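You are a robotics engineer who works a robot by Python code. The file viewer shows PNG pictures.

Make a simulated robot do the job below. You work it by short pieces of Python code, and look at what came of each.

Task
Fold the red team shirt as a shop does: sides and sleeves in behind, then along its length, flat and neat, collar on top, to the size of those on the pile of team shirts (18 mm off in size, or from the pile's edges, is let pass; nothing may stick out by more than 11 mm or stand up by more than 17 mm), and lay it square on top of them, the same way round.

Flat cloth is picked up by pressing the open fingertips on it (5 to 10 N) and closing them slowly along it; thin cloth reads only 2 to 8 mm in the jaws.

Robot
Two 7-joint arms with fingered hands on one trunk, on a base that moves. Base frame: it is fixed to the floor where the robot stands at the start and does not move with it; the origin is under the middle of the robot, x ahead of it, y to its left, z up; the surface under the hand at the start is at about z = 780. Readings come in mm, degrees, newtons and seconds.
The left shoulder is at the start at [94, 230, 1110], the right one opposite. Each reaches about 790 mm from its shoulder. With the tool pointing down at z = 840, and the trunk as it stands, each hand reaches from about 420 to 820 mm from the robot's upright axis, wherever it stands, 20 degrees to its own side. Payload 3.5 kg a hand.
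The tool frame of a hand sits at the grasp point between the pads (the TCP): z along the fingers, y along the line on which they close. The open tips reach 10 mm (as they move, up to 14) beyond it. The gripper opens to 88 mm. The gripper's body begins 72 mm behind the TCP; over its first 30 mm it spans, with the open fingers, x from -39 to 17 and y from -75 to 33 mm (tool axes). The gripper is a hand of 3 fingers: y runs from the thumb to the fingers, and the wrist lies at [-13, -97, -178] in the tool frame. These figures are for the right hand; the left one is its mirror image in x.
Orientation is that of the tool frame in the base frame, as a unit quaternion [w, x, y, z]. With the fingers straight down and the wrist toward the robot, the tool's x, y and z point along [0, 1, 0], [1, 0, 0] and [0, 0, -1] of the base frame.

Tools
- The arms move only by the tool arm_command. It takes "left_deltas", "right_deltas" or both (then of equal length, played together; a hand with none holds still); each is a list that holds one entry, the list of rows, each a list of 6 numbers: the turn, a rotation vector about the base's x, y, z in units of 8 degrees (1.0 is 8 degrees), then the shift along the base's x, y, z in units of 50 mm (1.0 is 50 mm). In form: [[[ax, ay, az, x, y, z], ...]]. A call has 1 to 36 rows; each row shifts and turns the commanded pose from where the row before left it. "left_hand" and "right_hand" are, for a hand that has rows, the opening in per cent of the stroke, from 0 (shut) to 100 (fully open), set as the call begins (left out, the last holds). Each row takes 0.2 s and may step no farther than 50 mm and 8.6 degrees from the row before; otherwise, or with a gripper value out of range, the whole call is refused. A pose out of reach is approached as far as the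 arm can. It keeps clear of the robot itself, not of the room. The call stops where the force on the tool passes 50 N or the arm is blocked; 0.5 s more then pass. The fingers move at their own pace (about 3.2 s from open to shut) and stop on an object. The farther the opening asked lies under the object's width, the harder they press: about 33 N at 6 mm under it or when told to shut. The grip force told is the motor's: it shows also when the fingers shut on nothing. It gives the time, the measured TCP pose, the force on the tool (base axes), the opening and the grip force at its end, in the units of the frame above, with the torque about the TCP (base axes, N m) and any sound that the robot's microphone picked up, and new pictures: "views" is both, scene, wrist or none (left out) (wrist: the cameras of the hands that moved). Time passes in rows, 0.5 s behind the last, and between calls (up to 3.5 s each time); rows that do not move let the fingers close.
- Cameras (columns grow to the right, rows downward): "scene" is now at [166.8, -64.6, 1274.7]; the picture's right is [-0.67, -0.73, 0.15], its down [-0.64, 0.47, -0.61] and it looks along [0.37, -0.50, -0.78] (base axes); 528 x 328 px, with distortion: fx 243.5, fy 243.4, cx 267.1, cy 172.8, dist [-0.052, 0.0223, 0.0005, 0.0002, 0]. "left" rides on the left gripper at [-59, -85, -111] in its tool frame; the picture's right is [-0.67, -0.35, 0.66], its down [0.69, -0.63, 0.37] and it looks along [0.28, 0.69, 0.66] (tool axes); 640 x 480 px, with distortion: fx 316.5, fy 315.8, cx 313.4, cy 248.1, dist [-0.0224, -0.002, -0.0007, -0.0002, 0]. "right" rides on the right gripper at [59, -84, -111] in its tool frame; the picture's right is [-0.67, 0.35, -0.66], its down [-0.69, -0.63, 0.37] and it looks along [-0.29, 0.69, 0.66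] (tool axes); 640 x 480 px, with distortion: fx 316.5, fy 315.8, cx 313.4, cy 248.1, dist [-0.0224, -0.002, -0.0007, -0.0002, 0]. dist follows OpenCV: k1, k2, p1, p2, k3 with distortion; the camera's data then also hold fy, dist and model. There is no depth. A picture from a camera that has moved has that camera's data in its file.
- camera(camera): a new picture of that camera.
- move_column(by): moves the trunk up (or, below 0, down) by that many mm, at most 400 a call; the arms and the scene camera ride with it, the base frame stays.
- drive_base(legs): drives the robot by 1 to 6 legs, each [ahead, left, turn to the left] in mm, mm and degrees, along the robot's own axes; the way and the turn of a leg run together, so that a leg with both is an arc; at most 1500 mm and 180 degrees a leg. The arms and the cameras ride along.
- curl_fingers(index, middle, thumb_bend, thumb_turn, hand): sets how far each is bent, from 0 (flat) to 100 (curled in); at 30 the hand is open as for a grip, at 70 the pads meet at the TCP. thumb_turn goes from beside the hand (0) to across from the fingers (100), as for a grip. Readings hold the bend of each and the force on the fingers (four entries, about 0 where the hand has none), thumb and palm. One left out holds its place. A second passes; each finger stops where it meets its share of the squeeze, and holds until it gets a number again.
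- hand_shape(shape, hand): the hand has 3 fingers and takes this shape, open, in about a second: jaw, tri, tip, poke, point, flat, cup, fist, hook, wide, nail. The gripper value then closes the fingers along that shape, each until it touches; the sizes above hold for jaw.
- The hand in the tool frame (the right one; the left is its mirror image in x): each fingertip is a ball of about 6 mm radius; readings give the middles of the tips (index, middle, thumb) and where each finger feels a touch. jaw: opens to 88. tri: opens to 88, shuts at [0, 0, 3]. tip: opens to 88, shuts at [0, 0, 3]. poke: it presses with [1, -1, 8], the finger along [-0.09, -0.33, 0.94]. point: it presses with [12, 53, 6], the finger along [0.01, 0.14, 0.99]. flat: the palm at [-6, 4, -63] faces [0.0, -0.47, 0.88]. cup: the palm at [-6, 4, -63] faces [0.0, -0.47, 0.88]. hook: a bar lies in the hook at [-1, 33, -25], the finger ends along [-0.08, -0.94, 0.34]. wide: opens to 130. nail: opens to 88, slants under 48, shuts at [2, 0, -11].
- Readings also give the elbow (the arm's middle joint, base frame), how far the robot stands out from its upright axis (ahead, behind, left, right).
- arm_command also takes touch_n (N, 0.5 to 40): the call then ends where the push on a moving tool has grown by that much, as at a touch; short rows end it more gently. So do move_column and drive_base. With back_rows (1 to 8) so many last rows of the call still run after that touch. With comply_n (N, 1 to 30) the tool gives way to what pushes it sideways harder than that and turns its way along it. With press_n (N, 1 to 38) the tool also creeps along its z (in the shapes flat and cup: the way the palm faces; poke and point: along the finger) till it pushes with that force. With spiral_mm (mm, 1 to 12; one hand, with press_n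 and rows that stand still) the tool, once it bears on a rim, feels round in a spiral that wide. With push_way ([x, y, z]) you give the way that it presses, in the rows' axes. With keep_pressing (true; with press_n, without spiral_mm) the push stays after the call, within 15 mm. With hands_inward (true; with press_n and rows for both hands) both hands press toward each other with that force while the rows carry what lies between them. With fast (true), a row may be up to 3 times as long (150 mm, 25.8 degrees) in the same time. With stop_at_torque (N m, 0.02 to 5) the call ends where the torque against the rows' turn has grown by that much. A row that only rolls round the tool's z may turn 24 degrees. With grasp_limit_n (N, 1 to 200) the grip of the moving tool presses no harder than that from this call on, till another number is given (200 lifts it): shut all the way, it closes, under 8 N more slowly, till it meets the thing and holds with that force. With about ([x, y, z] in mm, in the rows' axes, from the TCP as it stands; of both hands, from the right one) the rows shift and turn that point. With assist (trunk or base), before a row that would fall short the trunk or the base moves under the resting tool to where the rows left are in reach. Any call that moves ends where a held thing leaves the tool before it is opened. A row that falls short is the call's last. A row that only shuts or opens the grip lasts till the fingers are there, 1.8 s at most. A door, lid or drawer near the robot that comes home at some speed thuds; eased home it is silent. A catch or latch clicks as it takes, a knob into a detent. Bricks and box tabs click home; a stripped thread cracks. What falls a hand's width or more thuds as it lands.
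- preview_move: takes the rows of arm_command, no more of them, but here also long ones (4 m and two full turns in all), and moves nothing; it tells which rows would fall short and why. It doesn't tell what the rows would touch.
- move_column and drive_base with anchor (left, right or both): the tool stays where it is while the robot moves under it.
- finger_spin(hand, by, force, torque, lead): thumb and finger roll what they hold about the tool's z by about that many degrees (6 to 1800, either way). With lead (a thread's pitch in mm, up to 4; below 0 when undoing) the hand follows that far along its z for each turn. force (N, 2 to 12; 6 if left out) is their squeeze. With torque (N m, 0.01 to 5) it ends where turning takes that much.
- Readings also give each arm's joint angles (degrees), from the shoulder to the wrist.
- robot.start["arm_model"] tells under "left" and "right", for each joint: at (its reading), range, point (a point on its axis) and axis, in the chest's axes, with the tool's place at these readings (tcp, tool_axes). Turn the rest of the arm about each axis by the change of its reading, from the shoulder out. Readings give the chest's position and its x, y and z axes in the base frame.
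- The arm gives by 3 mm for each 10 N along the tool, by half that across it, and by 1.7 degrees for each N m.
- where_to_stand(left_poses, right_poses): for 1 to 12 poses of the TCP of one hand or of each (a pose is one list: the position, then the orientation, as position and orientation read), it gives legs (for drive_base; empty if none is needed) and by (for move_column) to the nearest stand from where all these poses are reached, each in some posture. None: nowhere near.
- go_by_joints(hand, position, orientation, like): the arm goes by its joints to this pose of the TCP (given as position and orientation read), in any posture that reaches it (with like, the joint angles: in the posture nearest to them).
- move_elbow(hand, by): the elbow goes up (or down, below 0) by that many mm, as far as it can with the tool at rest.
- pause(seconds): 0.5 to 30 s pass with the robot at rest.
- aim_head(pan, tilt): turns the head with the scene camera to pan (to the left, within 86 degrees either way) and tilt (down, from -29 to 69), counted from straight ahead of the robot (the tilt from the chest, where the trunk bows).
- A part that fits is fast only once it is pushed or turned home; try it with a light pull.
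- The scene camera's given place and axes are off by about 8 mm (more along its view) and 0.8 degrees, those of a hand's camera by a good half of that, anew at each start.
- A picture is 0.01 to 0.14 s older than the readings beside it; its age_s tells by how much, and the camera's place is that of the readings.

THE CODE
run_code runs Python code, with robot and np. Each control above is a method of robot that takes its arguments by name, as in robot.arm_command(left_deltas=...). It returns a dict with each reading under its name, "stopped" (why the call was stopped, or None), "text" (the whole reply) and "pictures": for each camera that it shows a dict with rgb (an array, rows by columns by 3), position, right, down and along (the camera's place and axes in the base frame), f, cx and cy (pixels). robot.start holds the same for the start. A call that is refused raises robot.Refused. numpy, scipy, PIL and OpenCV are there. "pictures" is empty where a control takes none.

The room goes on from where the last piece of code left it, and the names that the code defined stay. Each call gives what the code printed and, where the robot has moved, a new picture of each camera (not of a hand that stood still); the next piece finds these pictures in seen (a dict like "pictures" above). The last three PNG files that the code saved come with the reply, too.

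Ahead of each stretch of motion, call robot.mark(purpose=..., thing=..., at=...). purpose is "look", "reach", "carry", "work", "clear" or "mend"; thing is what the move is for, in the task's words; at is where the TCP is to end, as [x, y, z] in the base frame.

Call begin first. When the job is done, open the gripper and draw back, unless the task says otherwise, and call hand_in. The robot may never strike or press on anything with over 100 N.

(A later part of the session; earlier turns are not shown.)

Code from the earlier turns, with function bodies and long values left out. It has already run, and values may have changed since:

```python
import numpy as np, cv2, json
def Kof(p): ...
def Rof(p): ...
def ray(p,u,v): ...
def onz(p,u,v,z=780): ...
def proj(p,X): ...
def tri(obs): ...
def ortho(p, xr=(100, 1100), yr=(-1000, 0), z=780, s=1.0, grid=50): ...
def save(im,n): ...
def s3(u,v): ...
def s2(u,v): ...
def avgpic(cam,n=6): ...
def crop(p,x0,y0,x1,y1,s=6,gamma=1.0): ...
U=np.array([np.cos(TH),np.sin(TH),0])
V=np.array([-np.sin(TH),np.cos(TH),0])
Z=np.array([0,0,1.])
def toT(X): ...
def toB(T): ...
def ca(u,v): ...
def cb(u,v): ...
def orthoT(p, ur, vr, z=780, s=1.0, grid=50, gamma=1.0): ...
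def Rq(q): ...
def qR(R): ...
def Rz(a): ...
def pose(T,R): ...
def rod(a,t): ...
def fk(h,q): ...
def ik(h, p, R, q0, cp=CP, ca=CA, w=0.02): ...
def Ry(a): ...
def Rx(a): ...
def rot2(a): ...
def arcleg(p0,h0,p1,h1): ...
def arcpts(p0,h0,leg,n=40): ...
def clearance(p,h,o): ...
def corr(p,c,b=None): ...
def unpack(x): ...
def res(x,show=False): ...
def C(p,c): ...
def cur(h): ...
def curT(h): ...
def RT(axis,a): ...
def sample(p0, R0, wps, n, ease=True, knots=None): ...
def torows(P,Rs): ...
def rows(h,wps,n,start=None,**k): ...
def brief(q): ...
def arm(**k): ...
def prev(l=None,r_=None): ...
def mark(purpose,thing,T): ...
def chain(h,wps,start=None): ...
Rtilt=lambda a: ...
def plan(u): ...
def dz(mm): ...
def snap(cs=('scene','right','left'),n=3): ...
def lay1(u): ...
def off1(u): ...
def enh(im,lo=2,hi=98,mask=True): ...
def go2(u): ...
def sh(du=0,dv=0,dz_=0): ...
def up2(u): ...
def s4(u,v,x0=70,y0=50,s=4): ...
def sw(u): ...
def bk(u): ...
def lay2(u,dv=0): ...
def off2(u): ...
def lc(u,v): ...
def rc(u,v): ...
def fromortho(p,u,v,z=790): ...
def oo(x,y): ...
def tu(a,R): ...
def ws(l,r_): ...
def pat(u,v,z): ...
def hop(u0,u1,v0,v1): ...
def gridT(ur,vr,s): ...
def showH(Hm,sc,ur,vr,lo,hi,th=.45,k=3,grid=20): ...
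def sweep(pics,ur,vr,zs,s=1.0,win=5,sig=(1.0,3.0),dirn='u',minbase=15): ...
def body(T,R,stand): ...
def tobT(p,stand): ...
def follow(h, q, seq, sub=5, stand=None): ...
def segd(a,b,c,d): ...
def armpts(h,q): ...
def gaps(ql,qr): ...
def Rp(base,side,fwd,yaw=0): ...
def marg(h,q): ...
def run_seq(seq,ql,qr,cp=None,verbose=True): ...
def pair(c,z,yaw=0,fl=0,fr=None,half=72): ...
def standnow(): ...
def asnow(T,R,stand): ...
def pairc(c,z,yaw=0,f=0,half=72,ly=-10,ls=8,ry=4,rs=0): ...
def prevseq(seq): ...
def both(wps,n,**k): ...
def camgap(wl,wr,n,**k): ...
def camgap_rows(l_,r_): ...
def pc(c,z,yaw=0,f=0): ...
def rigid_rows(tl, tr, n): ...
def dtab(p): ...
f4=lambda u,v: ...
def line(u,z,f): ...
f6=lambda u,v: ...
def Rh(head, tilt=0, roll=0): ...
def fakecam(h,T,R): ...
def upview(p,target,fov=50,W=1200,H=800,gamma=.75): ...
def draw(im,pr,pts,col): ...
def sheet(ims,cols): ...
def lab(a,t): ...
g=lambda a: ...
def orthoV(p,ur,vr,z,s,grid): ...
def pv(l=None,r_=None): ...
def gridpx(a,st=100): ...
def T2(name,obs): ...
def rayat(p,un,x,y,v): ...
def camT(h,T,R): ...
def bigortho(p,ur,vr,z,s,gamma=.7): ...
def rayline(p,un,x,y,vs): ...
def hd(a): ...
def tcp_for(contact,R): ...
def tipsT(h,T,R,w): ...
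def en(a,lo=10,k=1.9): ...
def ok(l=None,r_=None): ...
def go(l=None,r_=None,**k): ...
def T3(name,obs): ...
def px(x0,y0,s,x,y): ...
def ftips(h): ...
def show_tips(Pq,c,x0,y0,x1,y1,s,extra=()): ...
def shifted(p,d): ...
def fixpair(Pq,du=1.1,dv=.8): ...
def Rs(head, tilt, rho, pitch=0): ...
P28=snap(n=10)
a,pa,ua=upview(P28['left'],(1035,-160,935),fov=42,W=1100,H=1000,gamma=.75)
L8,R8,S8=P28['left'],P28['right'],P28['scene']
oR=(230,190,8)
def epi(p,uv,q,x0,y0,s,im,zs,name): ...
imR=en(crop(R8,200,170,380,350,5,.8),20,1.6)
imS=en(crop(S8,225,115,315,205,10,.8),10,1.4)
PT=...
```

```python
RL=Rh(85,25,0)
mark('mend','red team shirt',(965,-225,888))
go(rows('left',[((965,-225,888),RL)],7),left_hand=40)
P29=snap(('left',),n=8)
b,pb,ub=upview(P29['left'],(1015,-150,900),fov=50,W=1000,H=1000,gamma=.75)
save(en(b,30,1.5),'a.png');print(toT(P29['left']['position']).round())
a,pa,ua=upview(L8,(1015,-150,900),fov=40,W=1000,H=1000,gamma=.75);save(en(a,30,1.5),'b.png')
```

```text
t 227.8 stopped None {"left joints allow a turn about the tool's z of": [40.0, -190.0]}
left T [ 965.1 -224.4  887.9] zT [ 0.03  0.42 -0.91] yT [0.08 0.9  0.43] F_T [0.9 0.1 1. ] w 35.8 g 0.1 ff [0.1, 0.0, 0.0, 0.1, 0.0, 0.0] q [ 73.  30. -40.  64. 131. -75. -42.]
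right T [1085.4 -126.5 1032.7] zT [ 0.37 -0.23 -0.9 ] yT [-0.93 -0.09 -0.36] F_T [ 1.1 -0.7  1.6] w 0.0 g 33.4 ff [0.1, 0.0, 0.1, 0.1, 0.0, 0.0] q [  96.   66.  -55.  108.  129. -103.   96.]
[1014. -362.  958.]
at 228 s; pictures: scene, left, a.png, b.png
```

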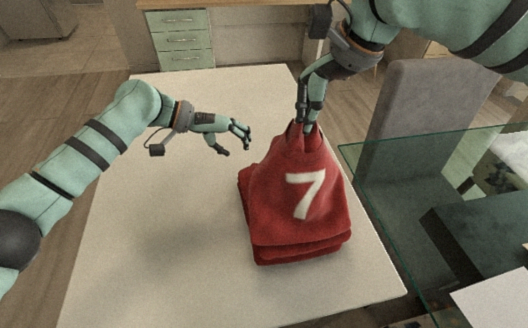

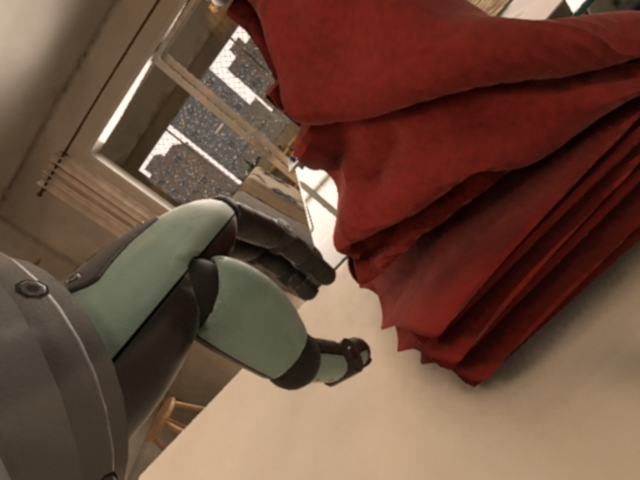

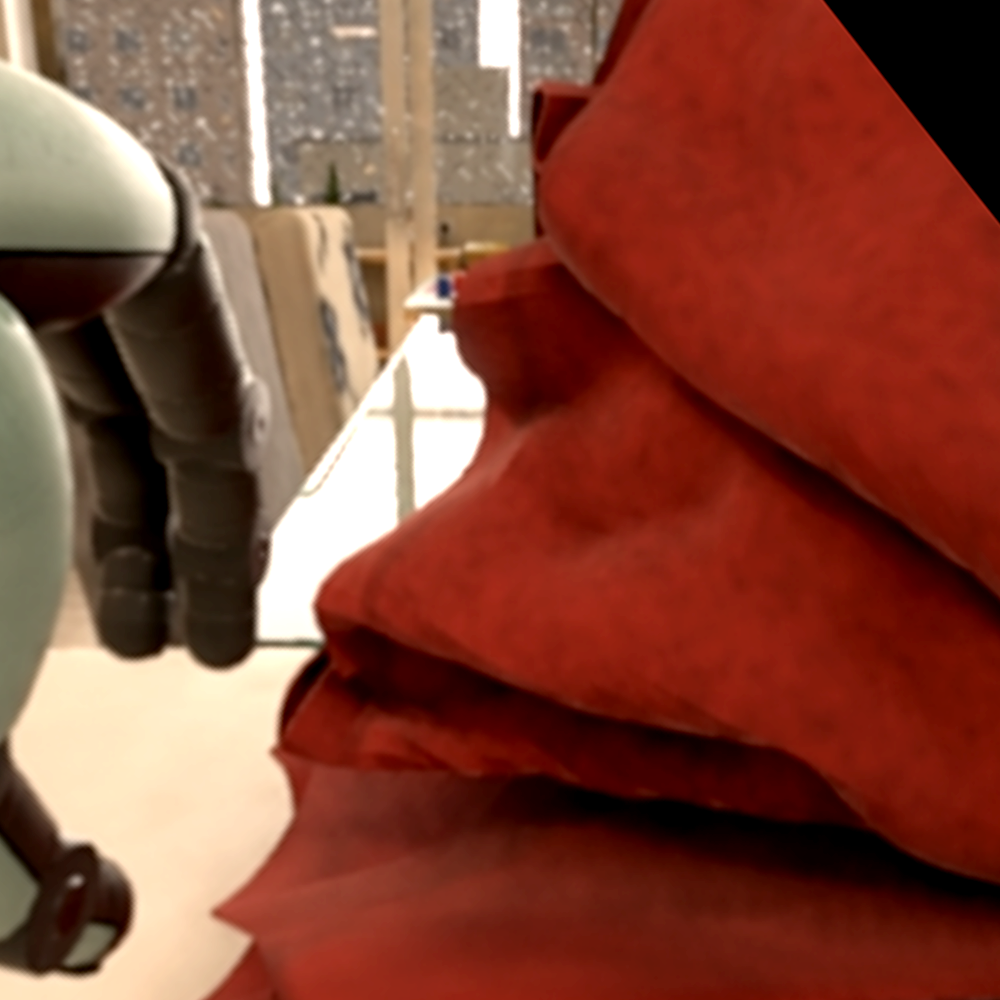

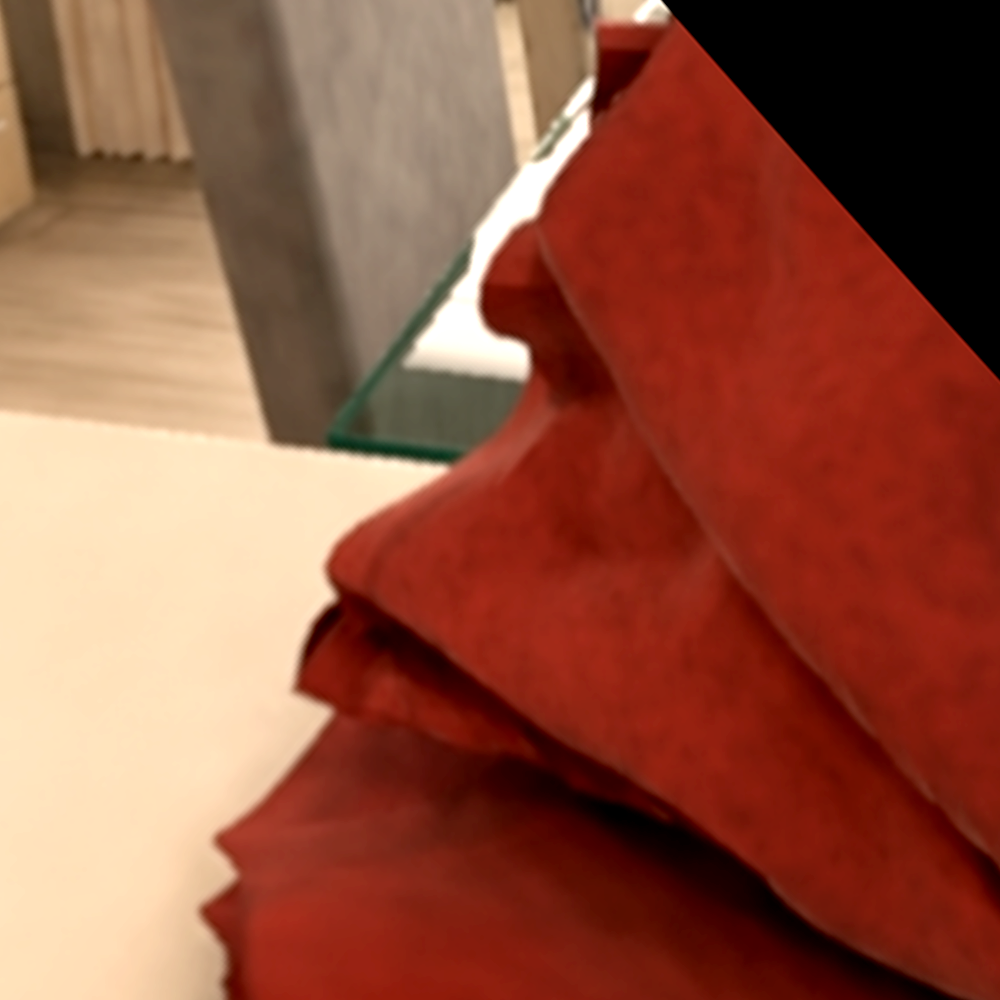

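```python
L9=P29['left']
for nm,p1_,p2_ in[('fold corner',(328,568),(314,606)),('lip under',(340,592),(330,630)),('stitch on lip',(368,592),(370,620)),('low corner',(295,690),(278,748)),('waist',(552,405),(515,428)),('knob',(480,290),(455,298)),('knob top',(537,222),(547,238)),('lip mid',(765,880),(780,750)),('pile tip',(216,838),(213,912)),('farsh',(597,25),(535,88)),('dent',(580,555),(600,520))]:
    T2(nm,[(L8,ua,*p1_),(L9,ub,*p2_)])
# dense: sweep planes of constant v
def sweepV(pics,ur,zr,vs,s=1.5,win=4):
    us=ur[0]+np.arange(int((ur[1]-ur[0])*s))/s;zs=zr[1]-np.arange(int((zr[1]-zr[0])*s))/s
    ZZ,UU=np.meshgrid(zs,us,indexing='ij');X0=UU.reshape(-1,1)*U+ZZ.reshape(-1,1)*Z
    G=[(np.log(p['rgb'].astype(np.float32).sum(2)+20),cv2.erode((p['rgb'][...,0]>1.45*p['rgb'][...,1].astype(float)).astype(np.float32),np.ones((3,3)))) for p in pics]
    gb=lambda a,k: cv2.GaussianBlur(a,(0,0),k*s);cost=[]
    for v in vs:
        F=[]
        for p,(g_,m) in zip(pics,G):
            uv=proj(p,X0+v*V).reshape(*UU.shape,2).astype(np.float32)
            a=cv2.remap(g_,uv[...,0],uv[...,1],cv2.INTER_LINEAR);k=cv2.remap(m,uv[...,0],uv[...,1],cv2.INTER_NEAREST)
            f=(gb(a*k,.8)/(gb(k,.8)+1e-4)-gb(a*k,3)/(gb(k,3)+1e-4))*k;f=f/np.sqrt(gb(f*f,win)/(gb(k,win)+1e-3)+1e-7);F.append((f,k))
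        cost.append(gb(F[0][0]*F[1][0],win)/(gb(F[0][1]*F[1][1],win)+.15))
    cost=np.array(cost);return np.array(vs)[cost.argmax(0)].astype(float),cost.max(0)
Hm,sc=sweepV([L8,L9],(950,1110),(830,990),np.arange(-230,-110,1.5))
save(showH(Hm,sc,(950,1110),(830,990),-230,-110,th=.35,k=4,grid=10),'a.png')
```

```text
fold corner [ 975.7 -146.7  875.4] [0.5, 0.5]
lip under [ 979.  -148.7  870.8] [0.2, 0.2]
stitch on lip [ 987.8 -153.9  875.5] [0.3, 0.3]
low corner [ 967.5 -152.   844.6] [0.7, 0.7]
waist [1019.2 -124.6  909.4] [0.8, 0.8]
knob [1006.8 -136.9  939.1] [1.2, 1.2]
knob top [1022.2 -143.1  953.6] [2.7, 2.7]
lip mid [1069.4 -195.3  862.9] [7.0, 7.0]
pile tip [ 959.2 -181.1  825. ] [0.4, 0.4]
farsh [1023.4 -109.4  983. ] [0.5, 0.5]
dent [1034.1 -165.7  900.2] [0.1, 0.1]
at 228 s; pictures: a.png
```

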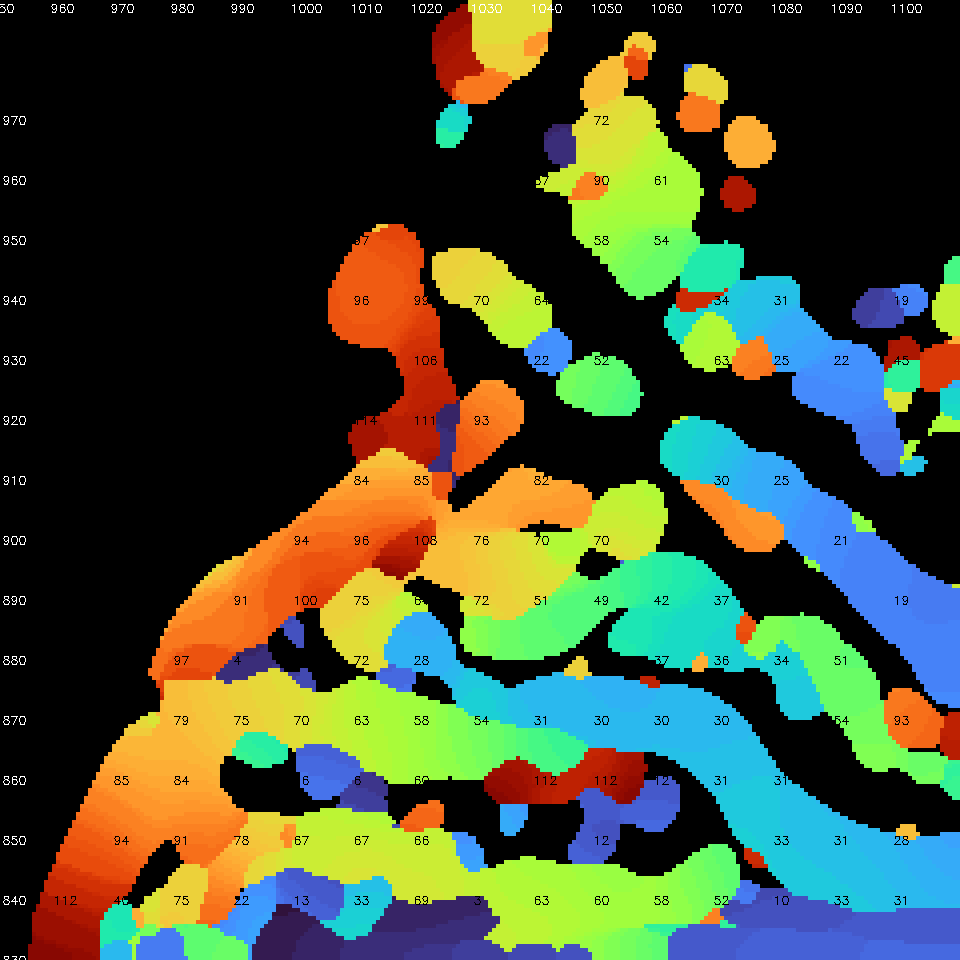

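```python
RL=Rh(78,50,0)
GL=tcp_for(np.array([991,-155.5,875.])+10*hd(72)+[0,0,2],RL)
print(GL,tipsT('left',GL,RL,32),tipsT('left',GL,RL,2),sep='\n')
l=rows('left',[(GL-32*hd(78)+[0,0,4],RL),(GL,RL)],8)
mark('mend','red team shirt',GL)
go(l,left_hand=36)
Pe=snap(('left','right'),n=4)
save(np.hstack([en(crop(Pe['left'],250,220,430,400,5,.8),20,1.6),en(crop(Pe['right'],170,130,350,310,5,.8),20,1.6)]),'a.png')
```

```text
[ 993.61236116 -148.23734844  878.92836283]
[[1002.1, -132.4, 893.2], [988.3, -129.8, 893.4], [990.9, -161.2, 860.0]]
[[1000.1, -141.9, 881.7], [986.3, -139.2, 881.9], [992.9, -151.8, 871.5]]
t 230.3 stopped None {"left joints allow a turn about the tool's z of": [10.0, -50.0]}
left T [ 992.7 -148.9  878.6] zT [ 0.16  0.75 -0.64] yT [0.13 0.63 0.77] F_T [-0.4  0.8  0.5] w 28.8 g 0.1 ff [0.0, 0.0, 0.0, 0.0, 0.0, 0.0] q [ 67.  11. -23.  47. 141. -84. -61.]
right T [1085.3 -126.1 1032.6] zT [ 0.37 -0.23 -0.9 ] yT [-0.93 -0.09 -0.36] F_T [ 1.6 -1.   1.1] w 0.0 g 32.8 ff [0.0, 0.0, 0.0, 0.0, 0.0, 0.0] q [  96.   66.  -55.  108.  129. -103.   96.]
at 230 s; pictures: scene, left, a.png
```

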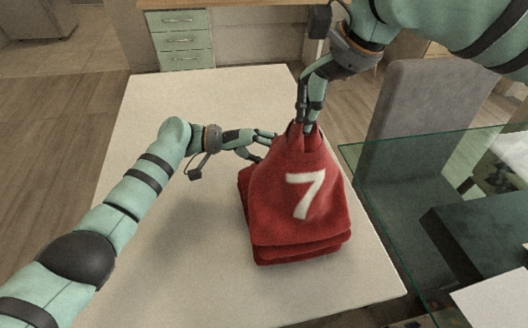

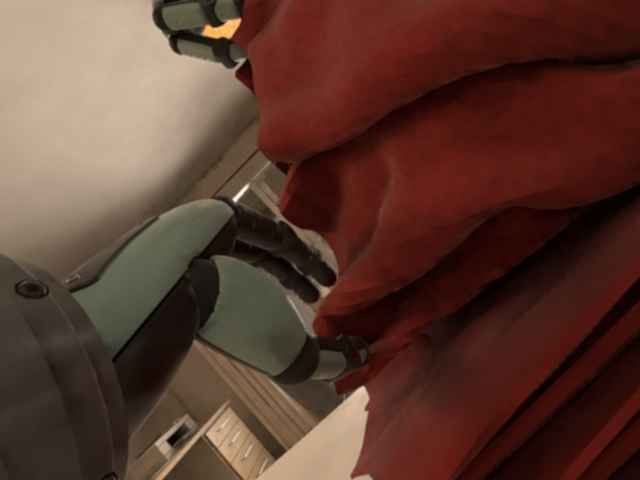

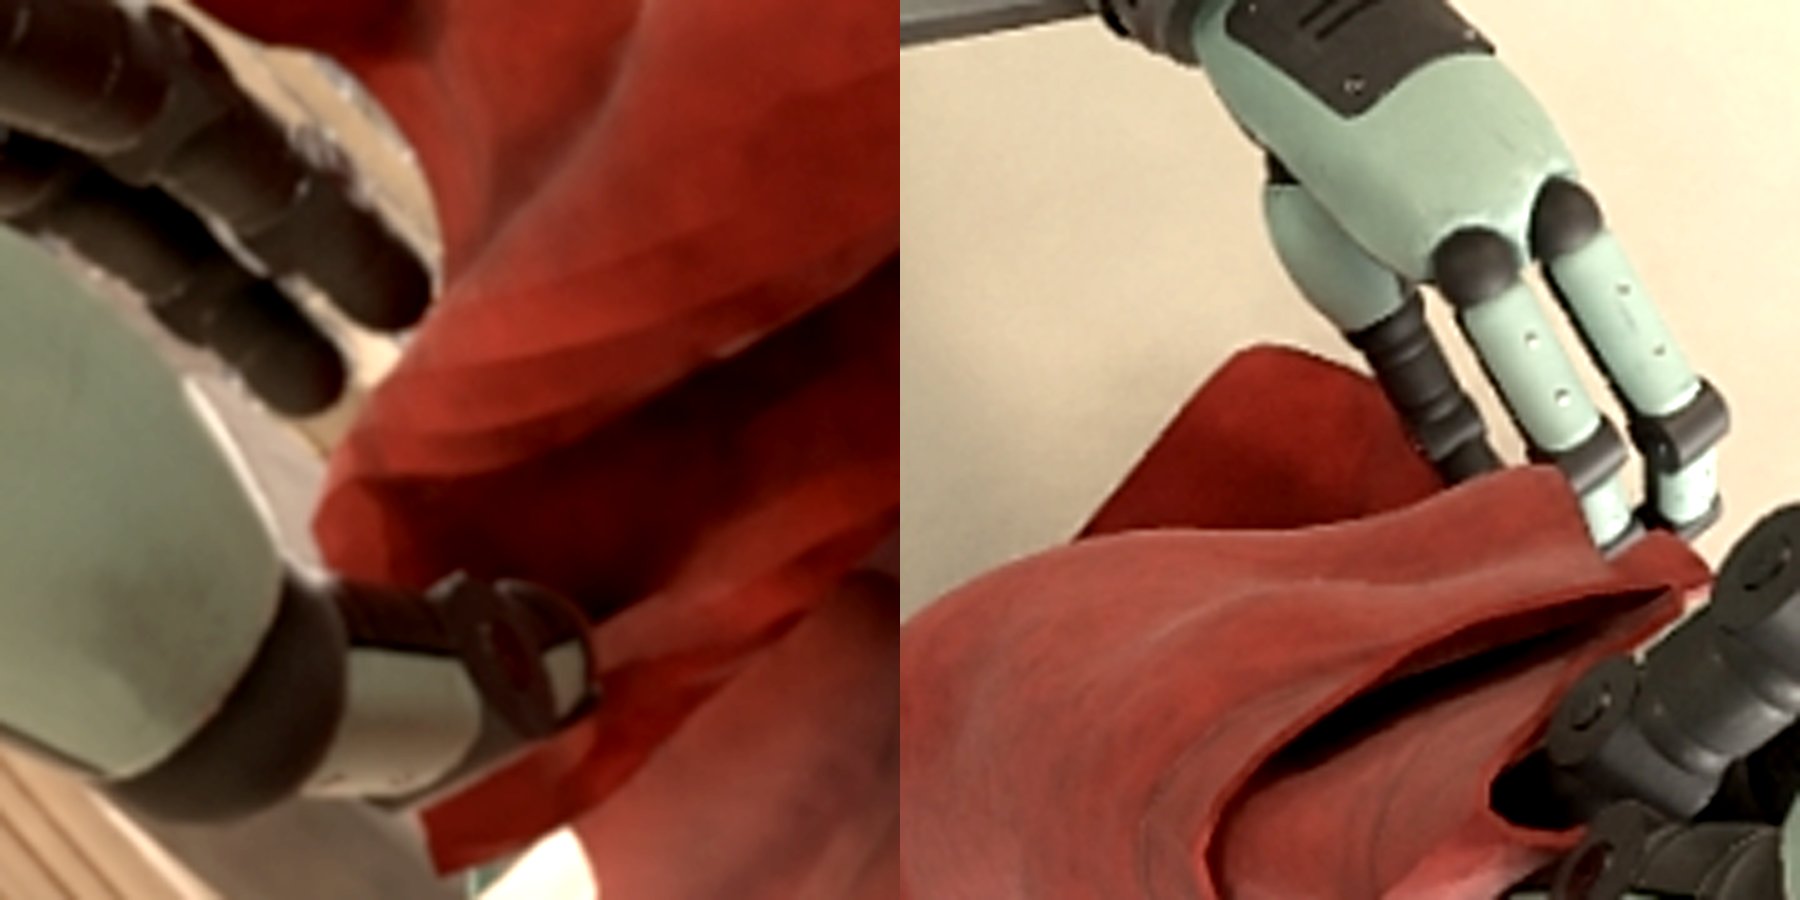

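```python
l=rows('left',[(curT('left')+[6,-1,0],RL)],2,ease=False)+[[0]*6]*5
go(l,left_hand=0)
Pe=snap(('left','right'),n=4)
save(np.hstack([en(crop(Pe['left'],250,220,430,400,5,.8),20,1.6),en(crop(Pe['right'],170,130,350,310,5,.8),20,1.6)]),'a.png')
```

```text
t 232.1 stopped None {'left_mean force': [-0.92, 2.3, 0.68], 'right_mean force': [1.28, -1.38, 1.15], "left joints allow a turn about the tool's z of": [20.0, -50.0]}
left T [ 999.7 -150.5  879. ] zT [ 0.16  0.75 -0.64] yT [0.13 0.63 0.77] F_T [-1.6  2.   0.7] w 0.0 g 33.1 ff [0.1, 0.0, 0.0, 0.1, 0.0, 0.0] q [ 65.  12. -24.  51. 140. -83. -60.]
right T [1085.4 -126.2 1032.6] zT [ 0.37 -0.23 -0.9 ] yT [-0.93 -0.09 -0.36] F_T [ 1.6 -0.9  1.2] w 0.0 g 33.6 ff [0.1, 0.0, 0.1, 0.0, 0.1, 0.0] q [  96.   66.  -55.  108.  129. -103.   96.]
at 232 s; pictures: scene, left, a.png
```

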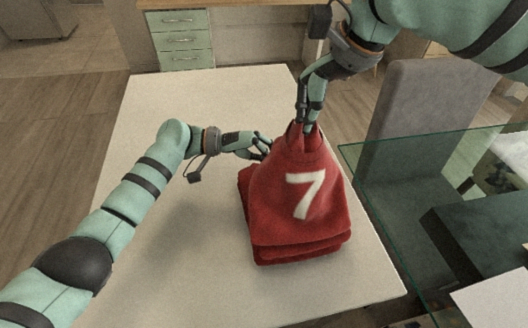

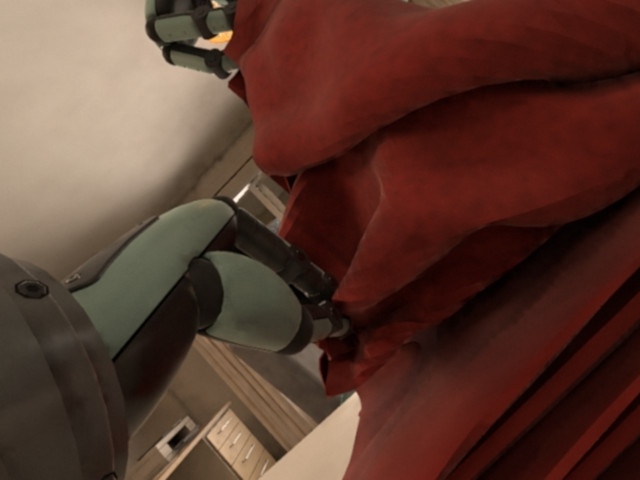

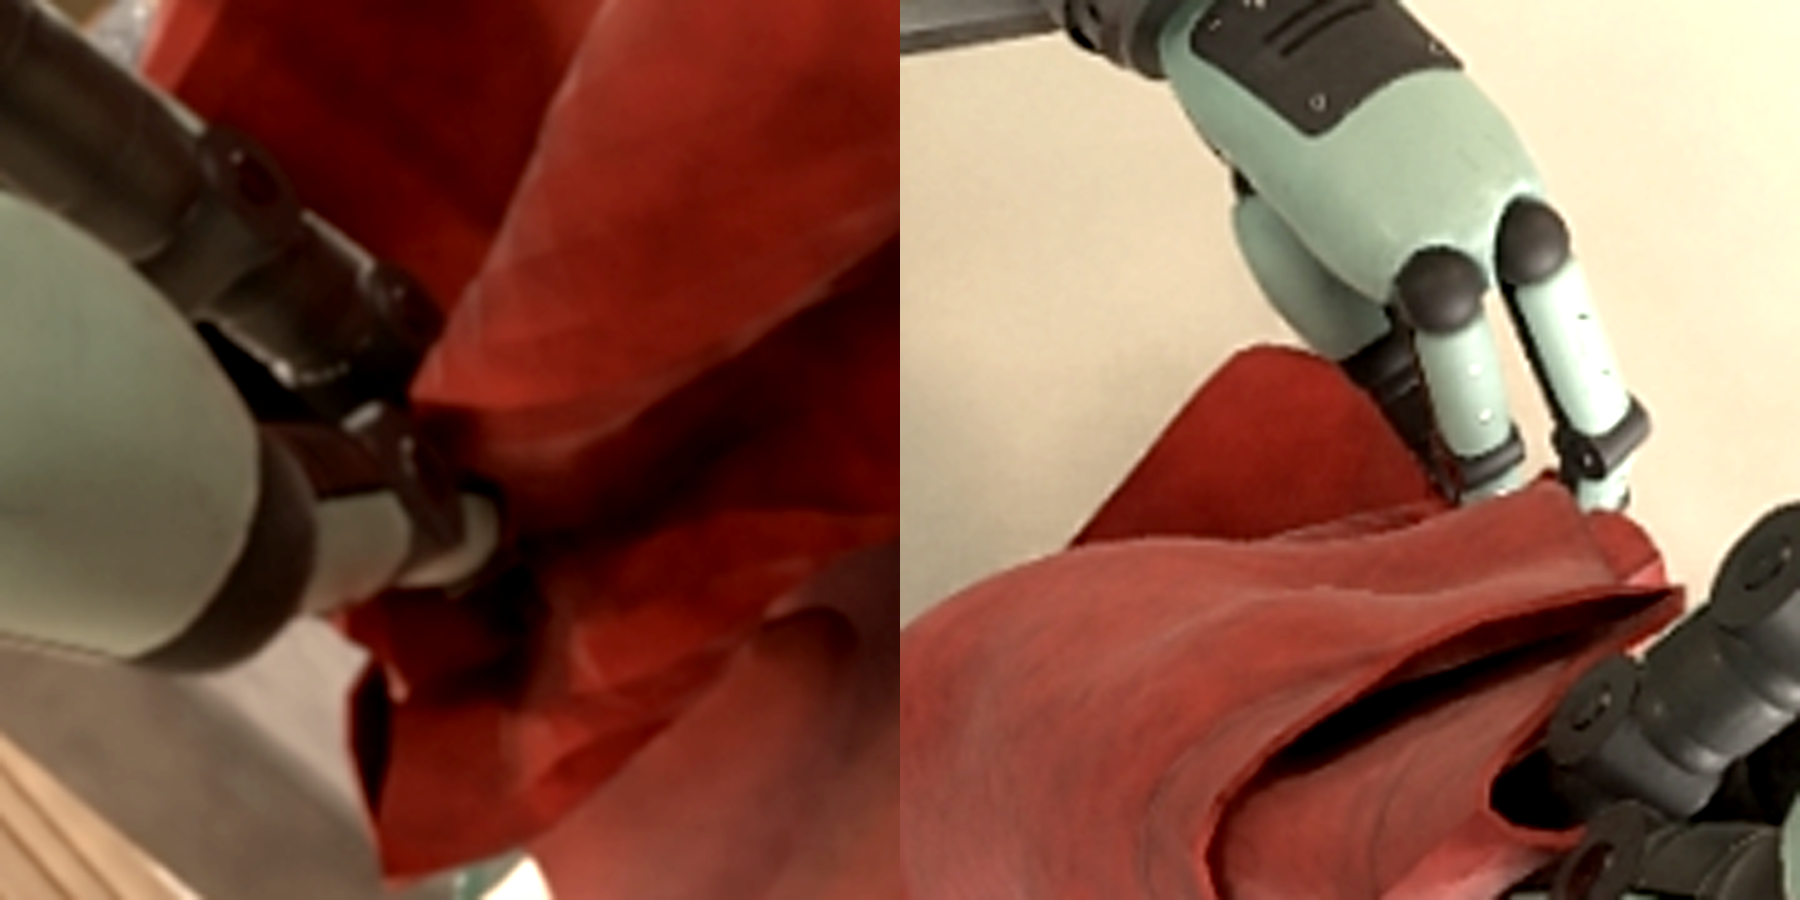

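```python
RL=Rh(86,50,0)
mark('mend','red team shirt',(989,-208,864))
go(rows('left',[((989,-208,864),RL)],7))
Pe=snap(n=4)
a,_,_=upview(Pe['left'],(1030,-170,900),fov=75,W=900,H=800,gamma=.7)
save(np.hstack([a,en(crop(Pe['right'],120,100,440,420,2.5,.9),10,1.5)]),'a.png')
save(en(crop(Pe['scene'],205,90,365,275,5,.8),10,1.4),'b.png')
```

```text
t 234.4 stopped None {"left joints allow a turn about the tool's z of": [50.0, -40.0]}
left T [ 989.2 -208.1  863.7] zT [ 0.05  0.76 -0.64] yT [0.05 0.64 0.76] F_T [0.6 3.7 1.3] w 0.0 g 32.8 ff [0.0, 0.1, 0.1, 0.1, 0.1, 0.0] q [ 56.  18. -21.  63. 136. -77. -58.]
right T [1085.3 -126.4 1032.6] zT [ 0.37 -0.23 -0.9 ] yT [-0.93 -0.09 -0.36] F_T [ 1.6 -1.   1.1] w 0.0 g 32.7 ff [0.1, 0.0, 0.0, 0.0, 0.1, 0.0] q [  96.   66.  -55.  108.  129. -103.   96.]
at 234 s; pictures: scene, left, a.png, b.png
```

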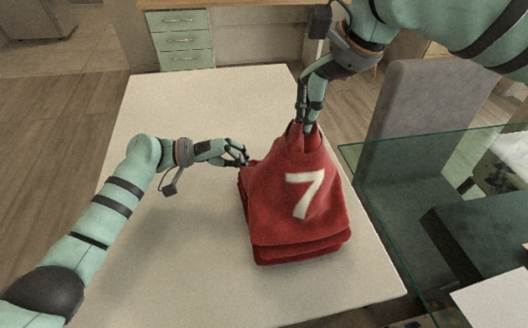

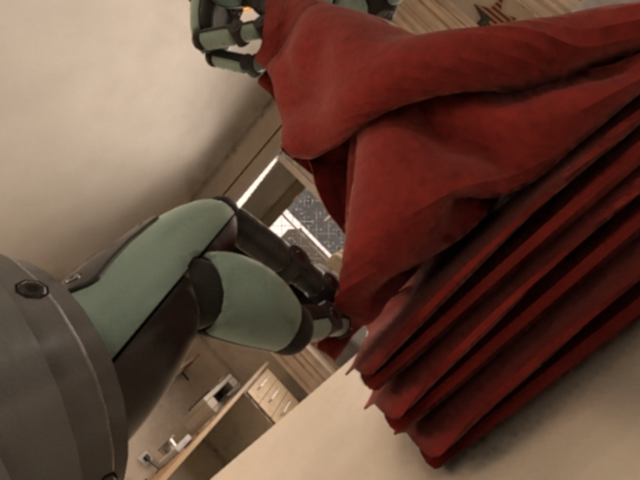

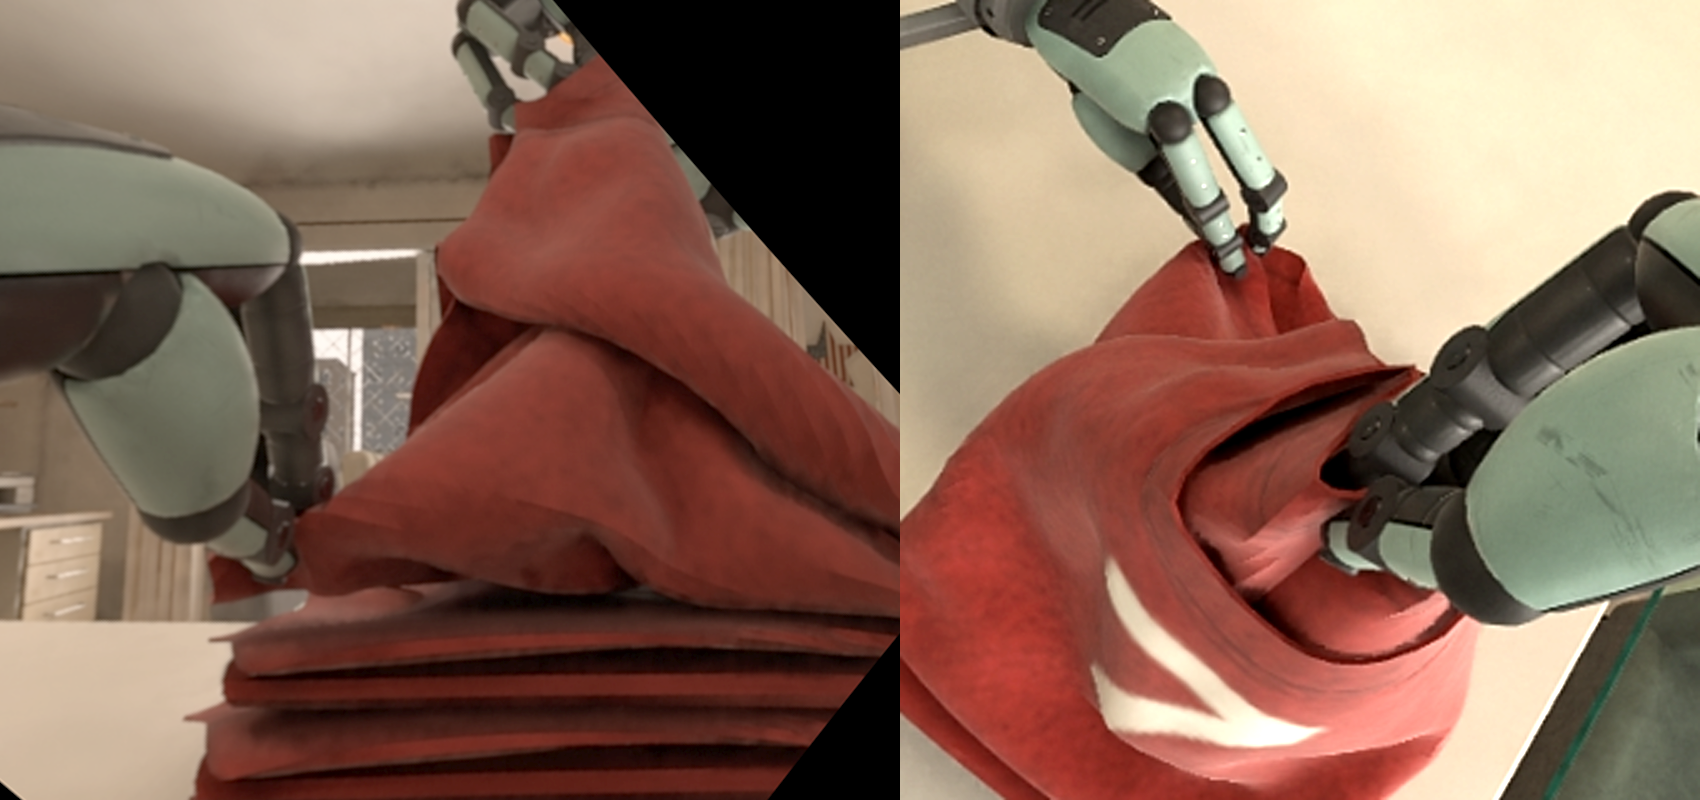

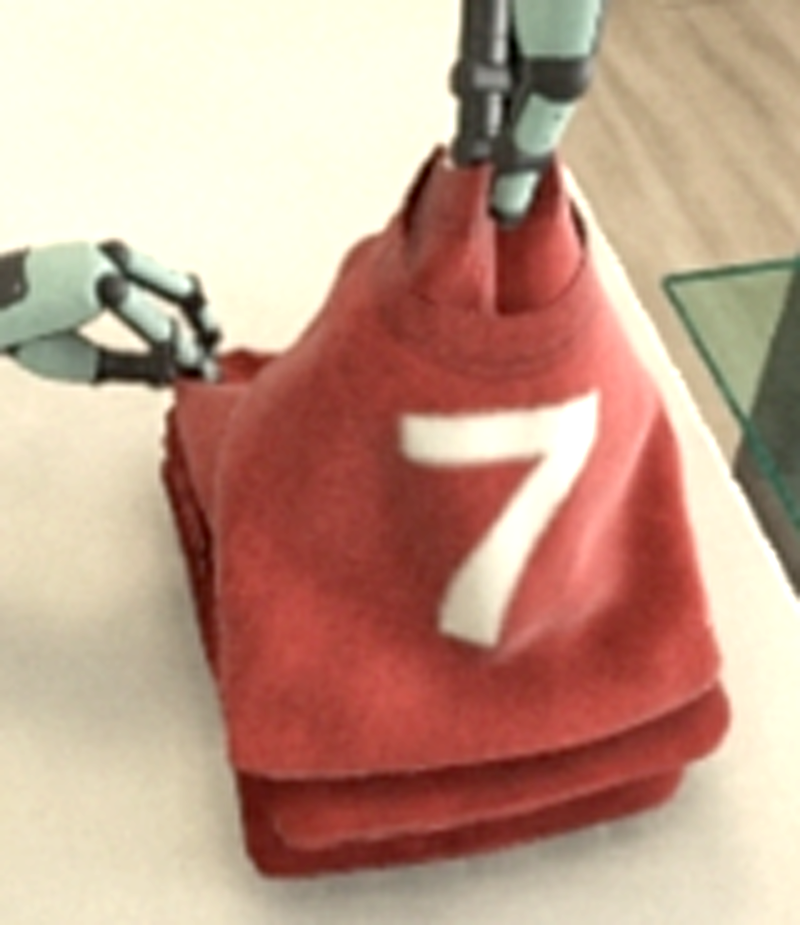

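```python
mark('mend','red team shirt',(1118,-124,1050))
r_=rows('right',[((1118,-124,1050),Rs(180,-18,12))],6);assert ok(None,r_)
arm(right_deltas=r_,touch_n=10)
Pe=snap(n=4)
a,_,_=upview(Pe['left'],(1030,-170,900),fov=75,W=900,H=800,gamma=.7)
save(np.hstack([a,en(crop(Pe['right'],120,100,440,420,2.5,.9),10,1.5)]),'a.png')
save(en(crop(Pe['scene'],205,90,365,275,5,.8),10,1.4),'b.png')
```

```text
t 236.6 stopped None {"right joints allow a turn about the tool's z of": [70.0, -90.0]}
left T [ 989.2 -207.9  863.8] zT [ 0.05  0.76 -0.64] yT [0.05 0.64 0.76] F_T [0.6 3.7 1.2] w 0.0 g 33.1 ff [0.1, 0.1, 0.0, 0.0, 0.0, 0.0] q [ 56.  18. -21.  63. 136. -77. -58.]
right T [1118.1 -124.  1049.8] zT [ 0.31 -0.2  -0.93] yT [-0.95 -0.06 -0.3 ] F_T [ 2.1 -0.2  2.4] w 0.0 g 32.6 ff [0.0, 0.0, 0.0, 0.0, 0.0, 0.0] q [  99.   70.  -55.  117.  129. -104.  102.]
at 237 s; pictures: scene, right, a.png, b.png
```

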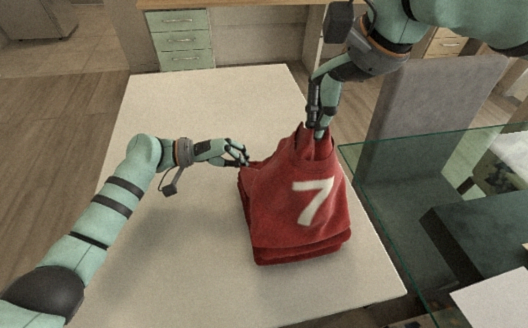

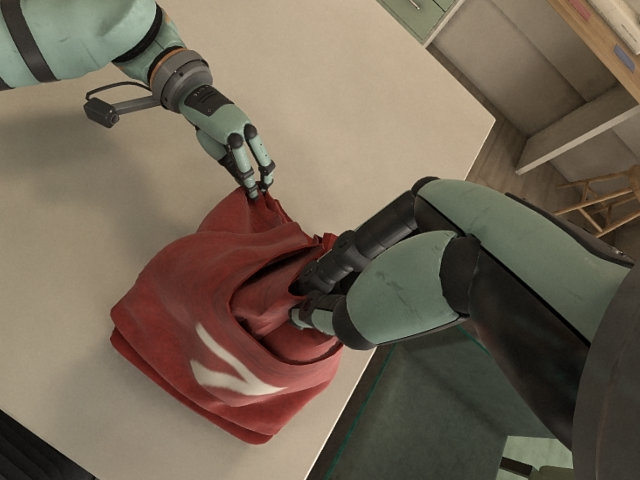

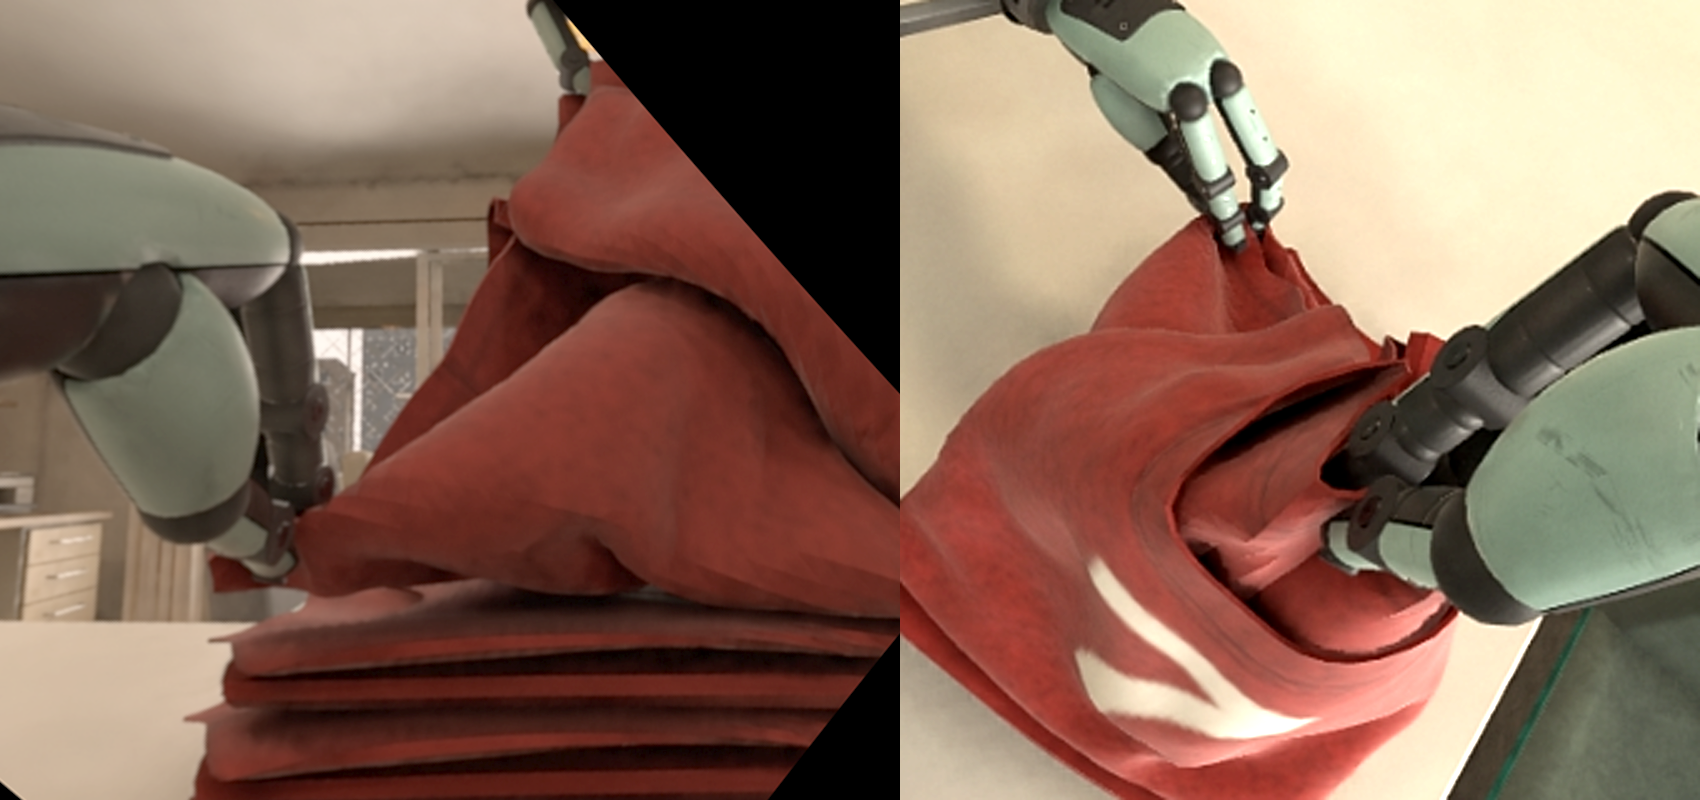

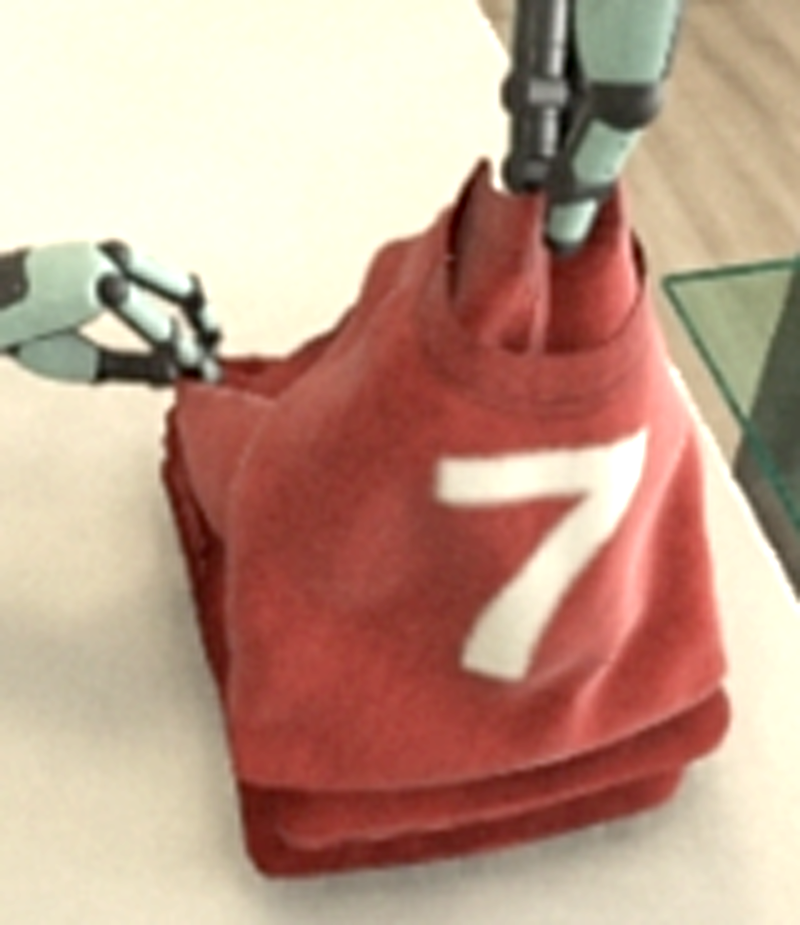

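```python
r_=rows('right',[((1150,-116,1064),Rs(180,-12,12))],6);assert ok(None,r_)
mark('mend','red team shirt',(1150,-116,1064))
arm(right_deltas=r_,touch_n=10)
Pe=snap(n=6)
a,_,_=upview(Pe['left'],(1030,-170,900),fov=75,W=900,H=800,gamma=.7)
save(np.hstack([a,en(crop(Pe['right'],120,100,440,420,2.5,.9),10,1.5)]),'a.png')
save(en(crop(Pe['scene'],205,90,365,275,5,.8),10,1.4),'b.png')
```

```text
t 238.9 stopped None {"right joints allow a turn about the tool's z of": [70.0, -90.0]}
left T [ 989.4 -207.9  863.9] zT [ 0.05  0.76 -0.64] yT [0.05 0.64 0.76] F_T [0.5 3.8 1.4] w 0.0 g 33.3 ff [0.0, 0.0, 0.0, 0.0, 0.0, 0.0] q [ 56.  18. -21.  63. 136. -77. -58.]
right T [1149.7 -115.7 1064.5] zT [ 0.21 -0.2  -0.96] yT [-0.98 -0.04 -0.21] F_T [0.3 0.6 0.1] w 0.0 g 32.8 ff [0.0, 0.0, 0.1, 0.0, 0.1, 0.0] q [ 101.   77.  -52.  127.  128. -101.  107.]
at 239 s; pictures: scene, right, a.png, b.png
```

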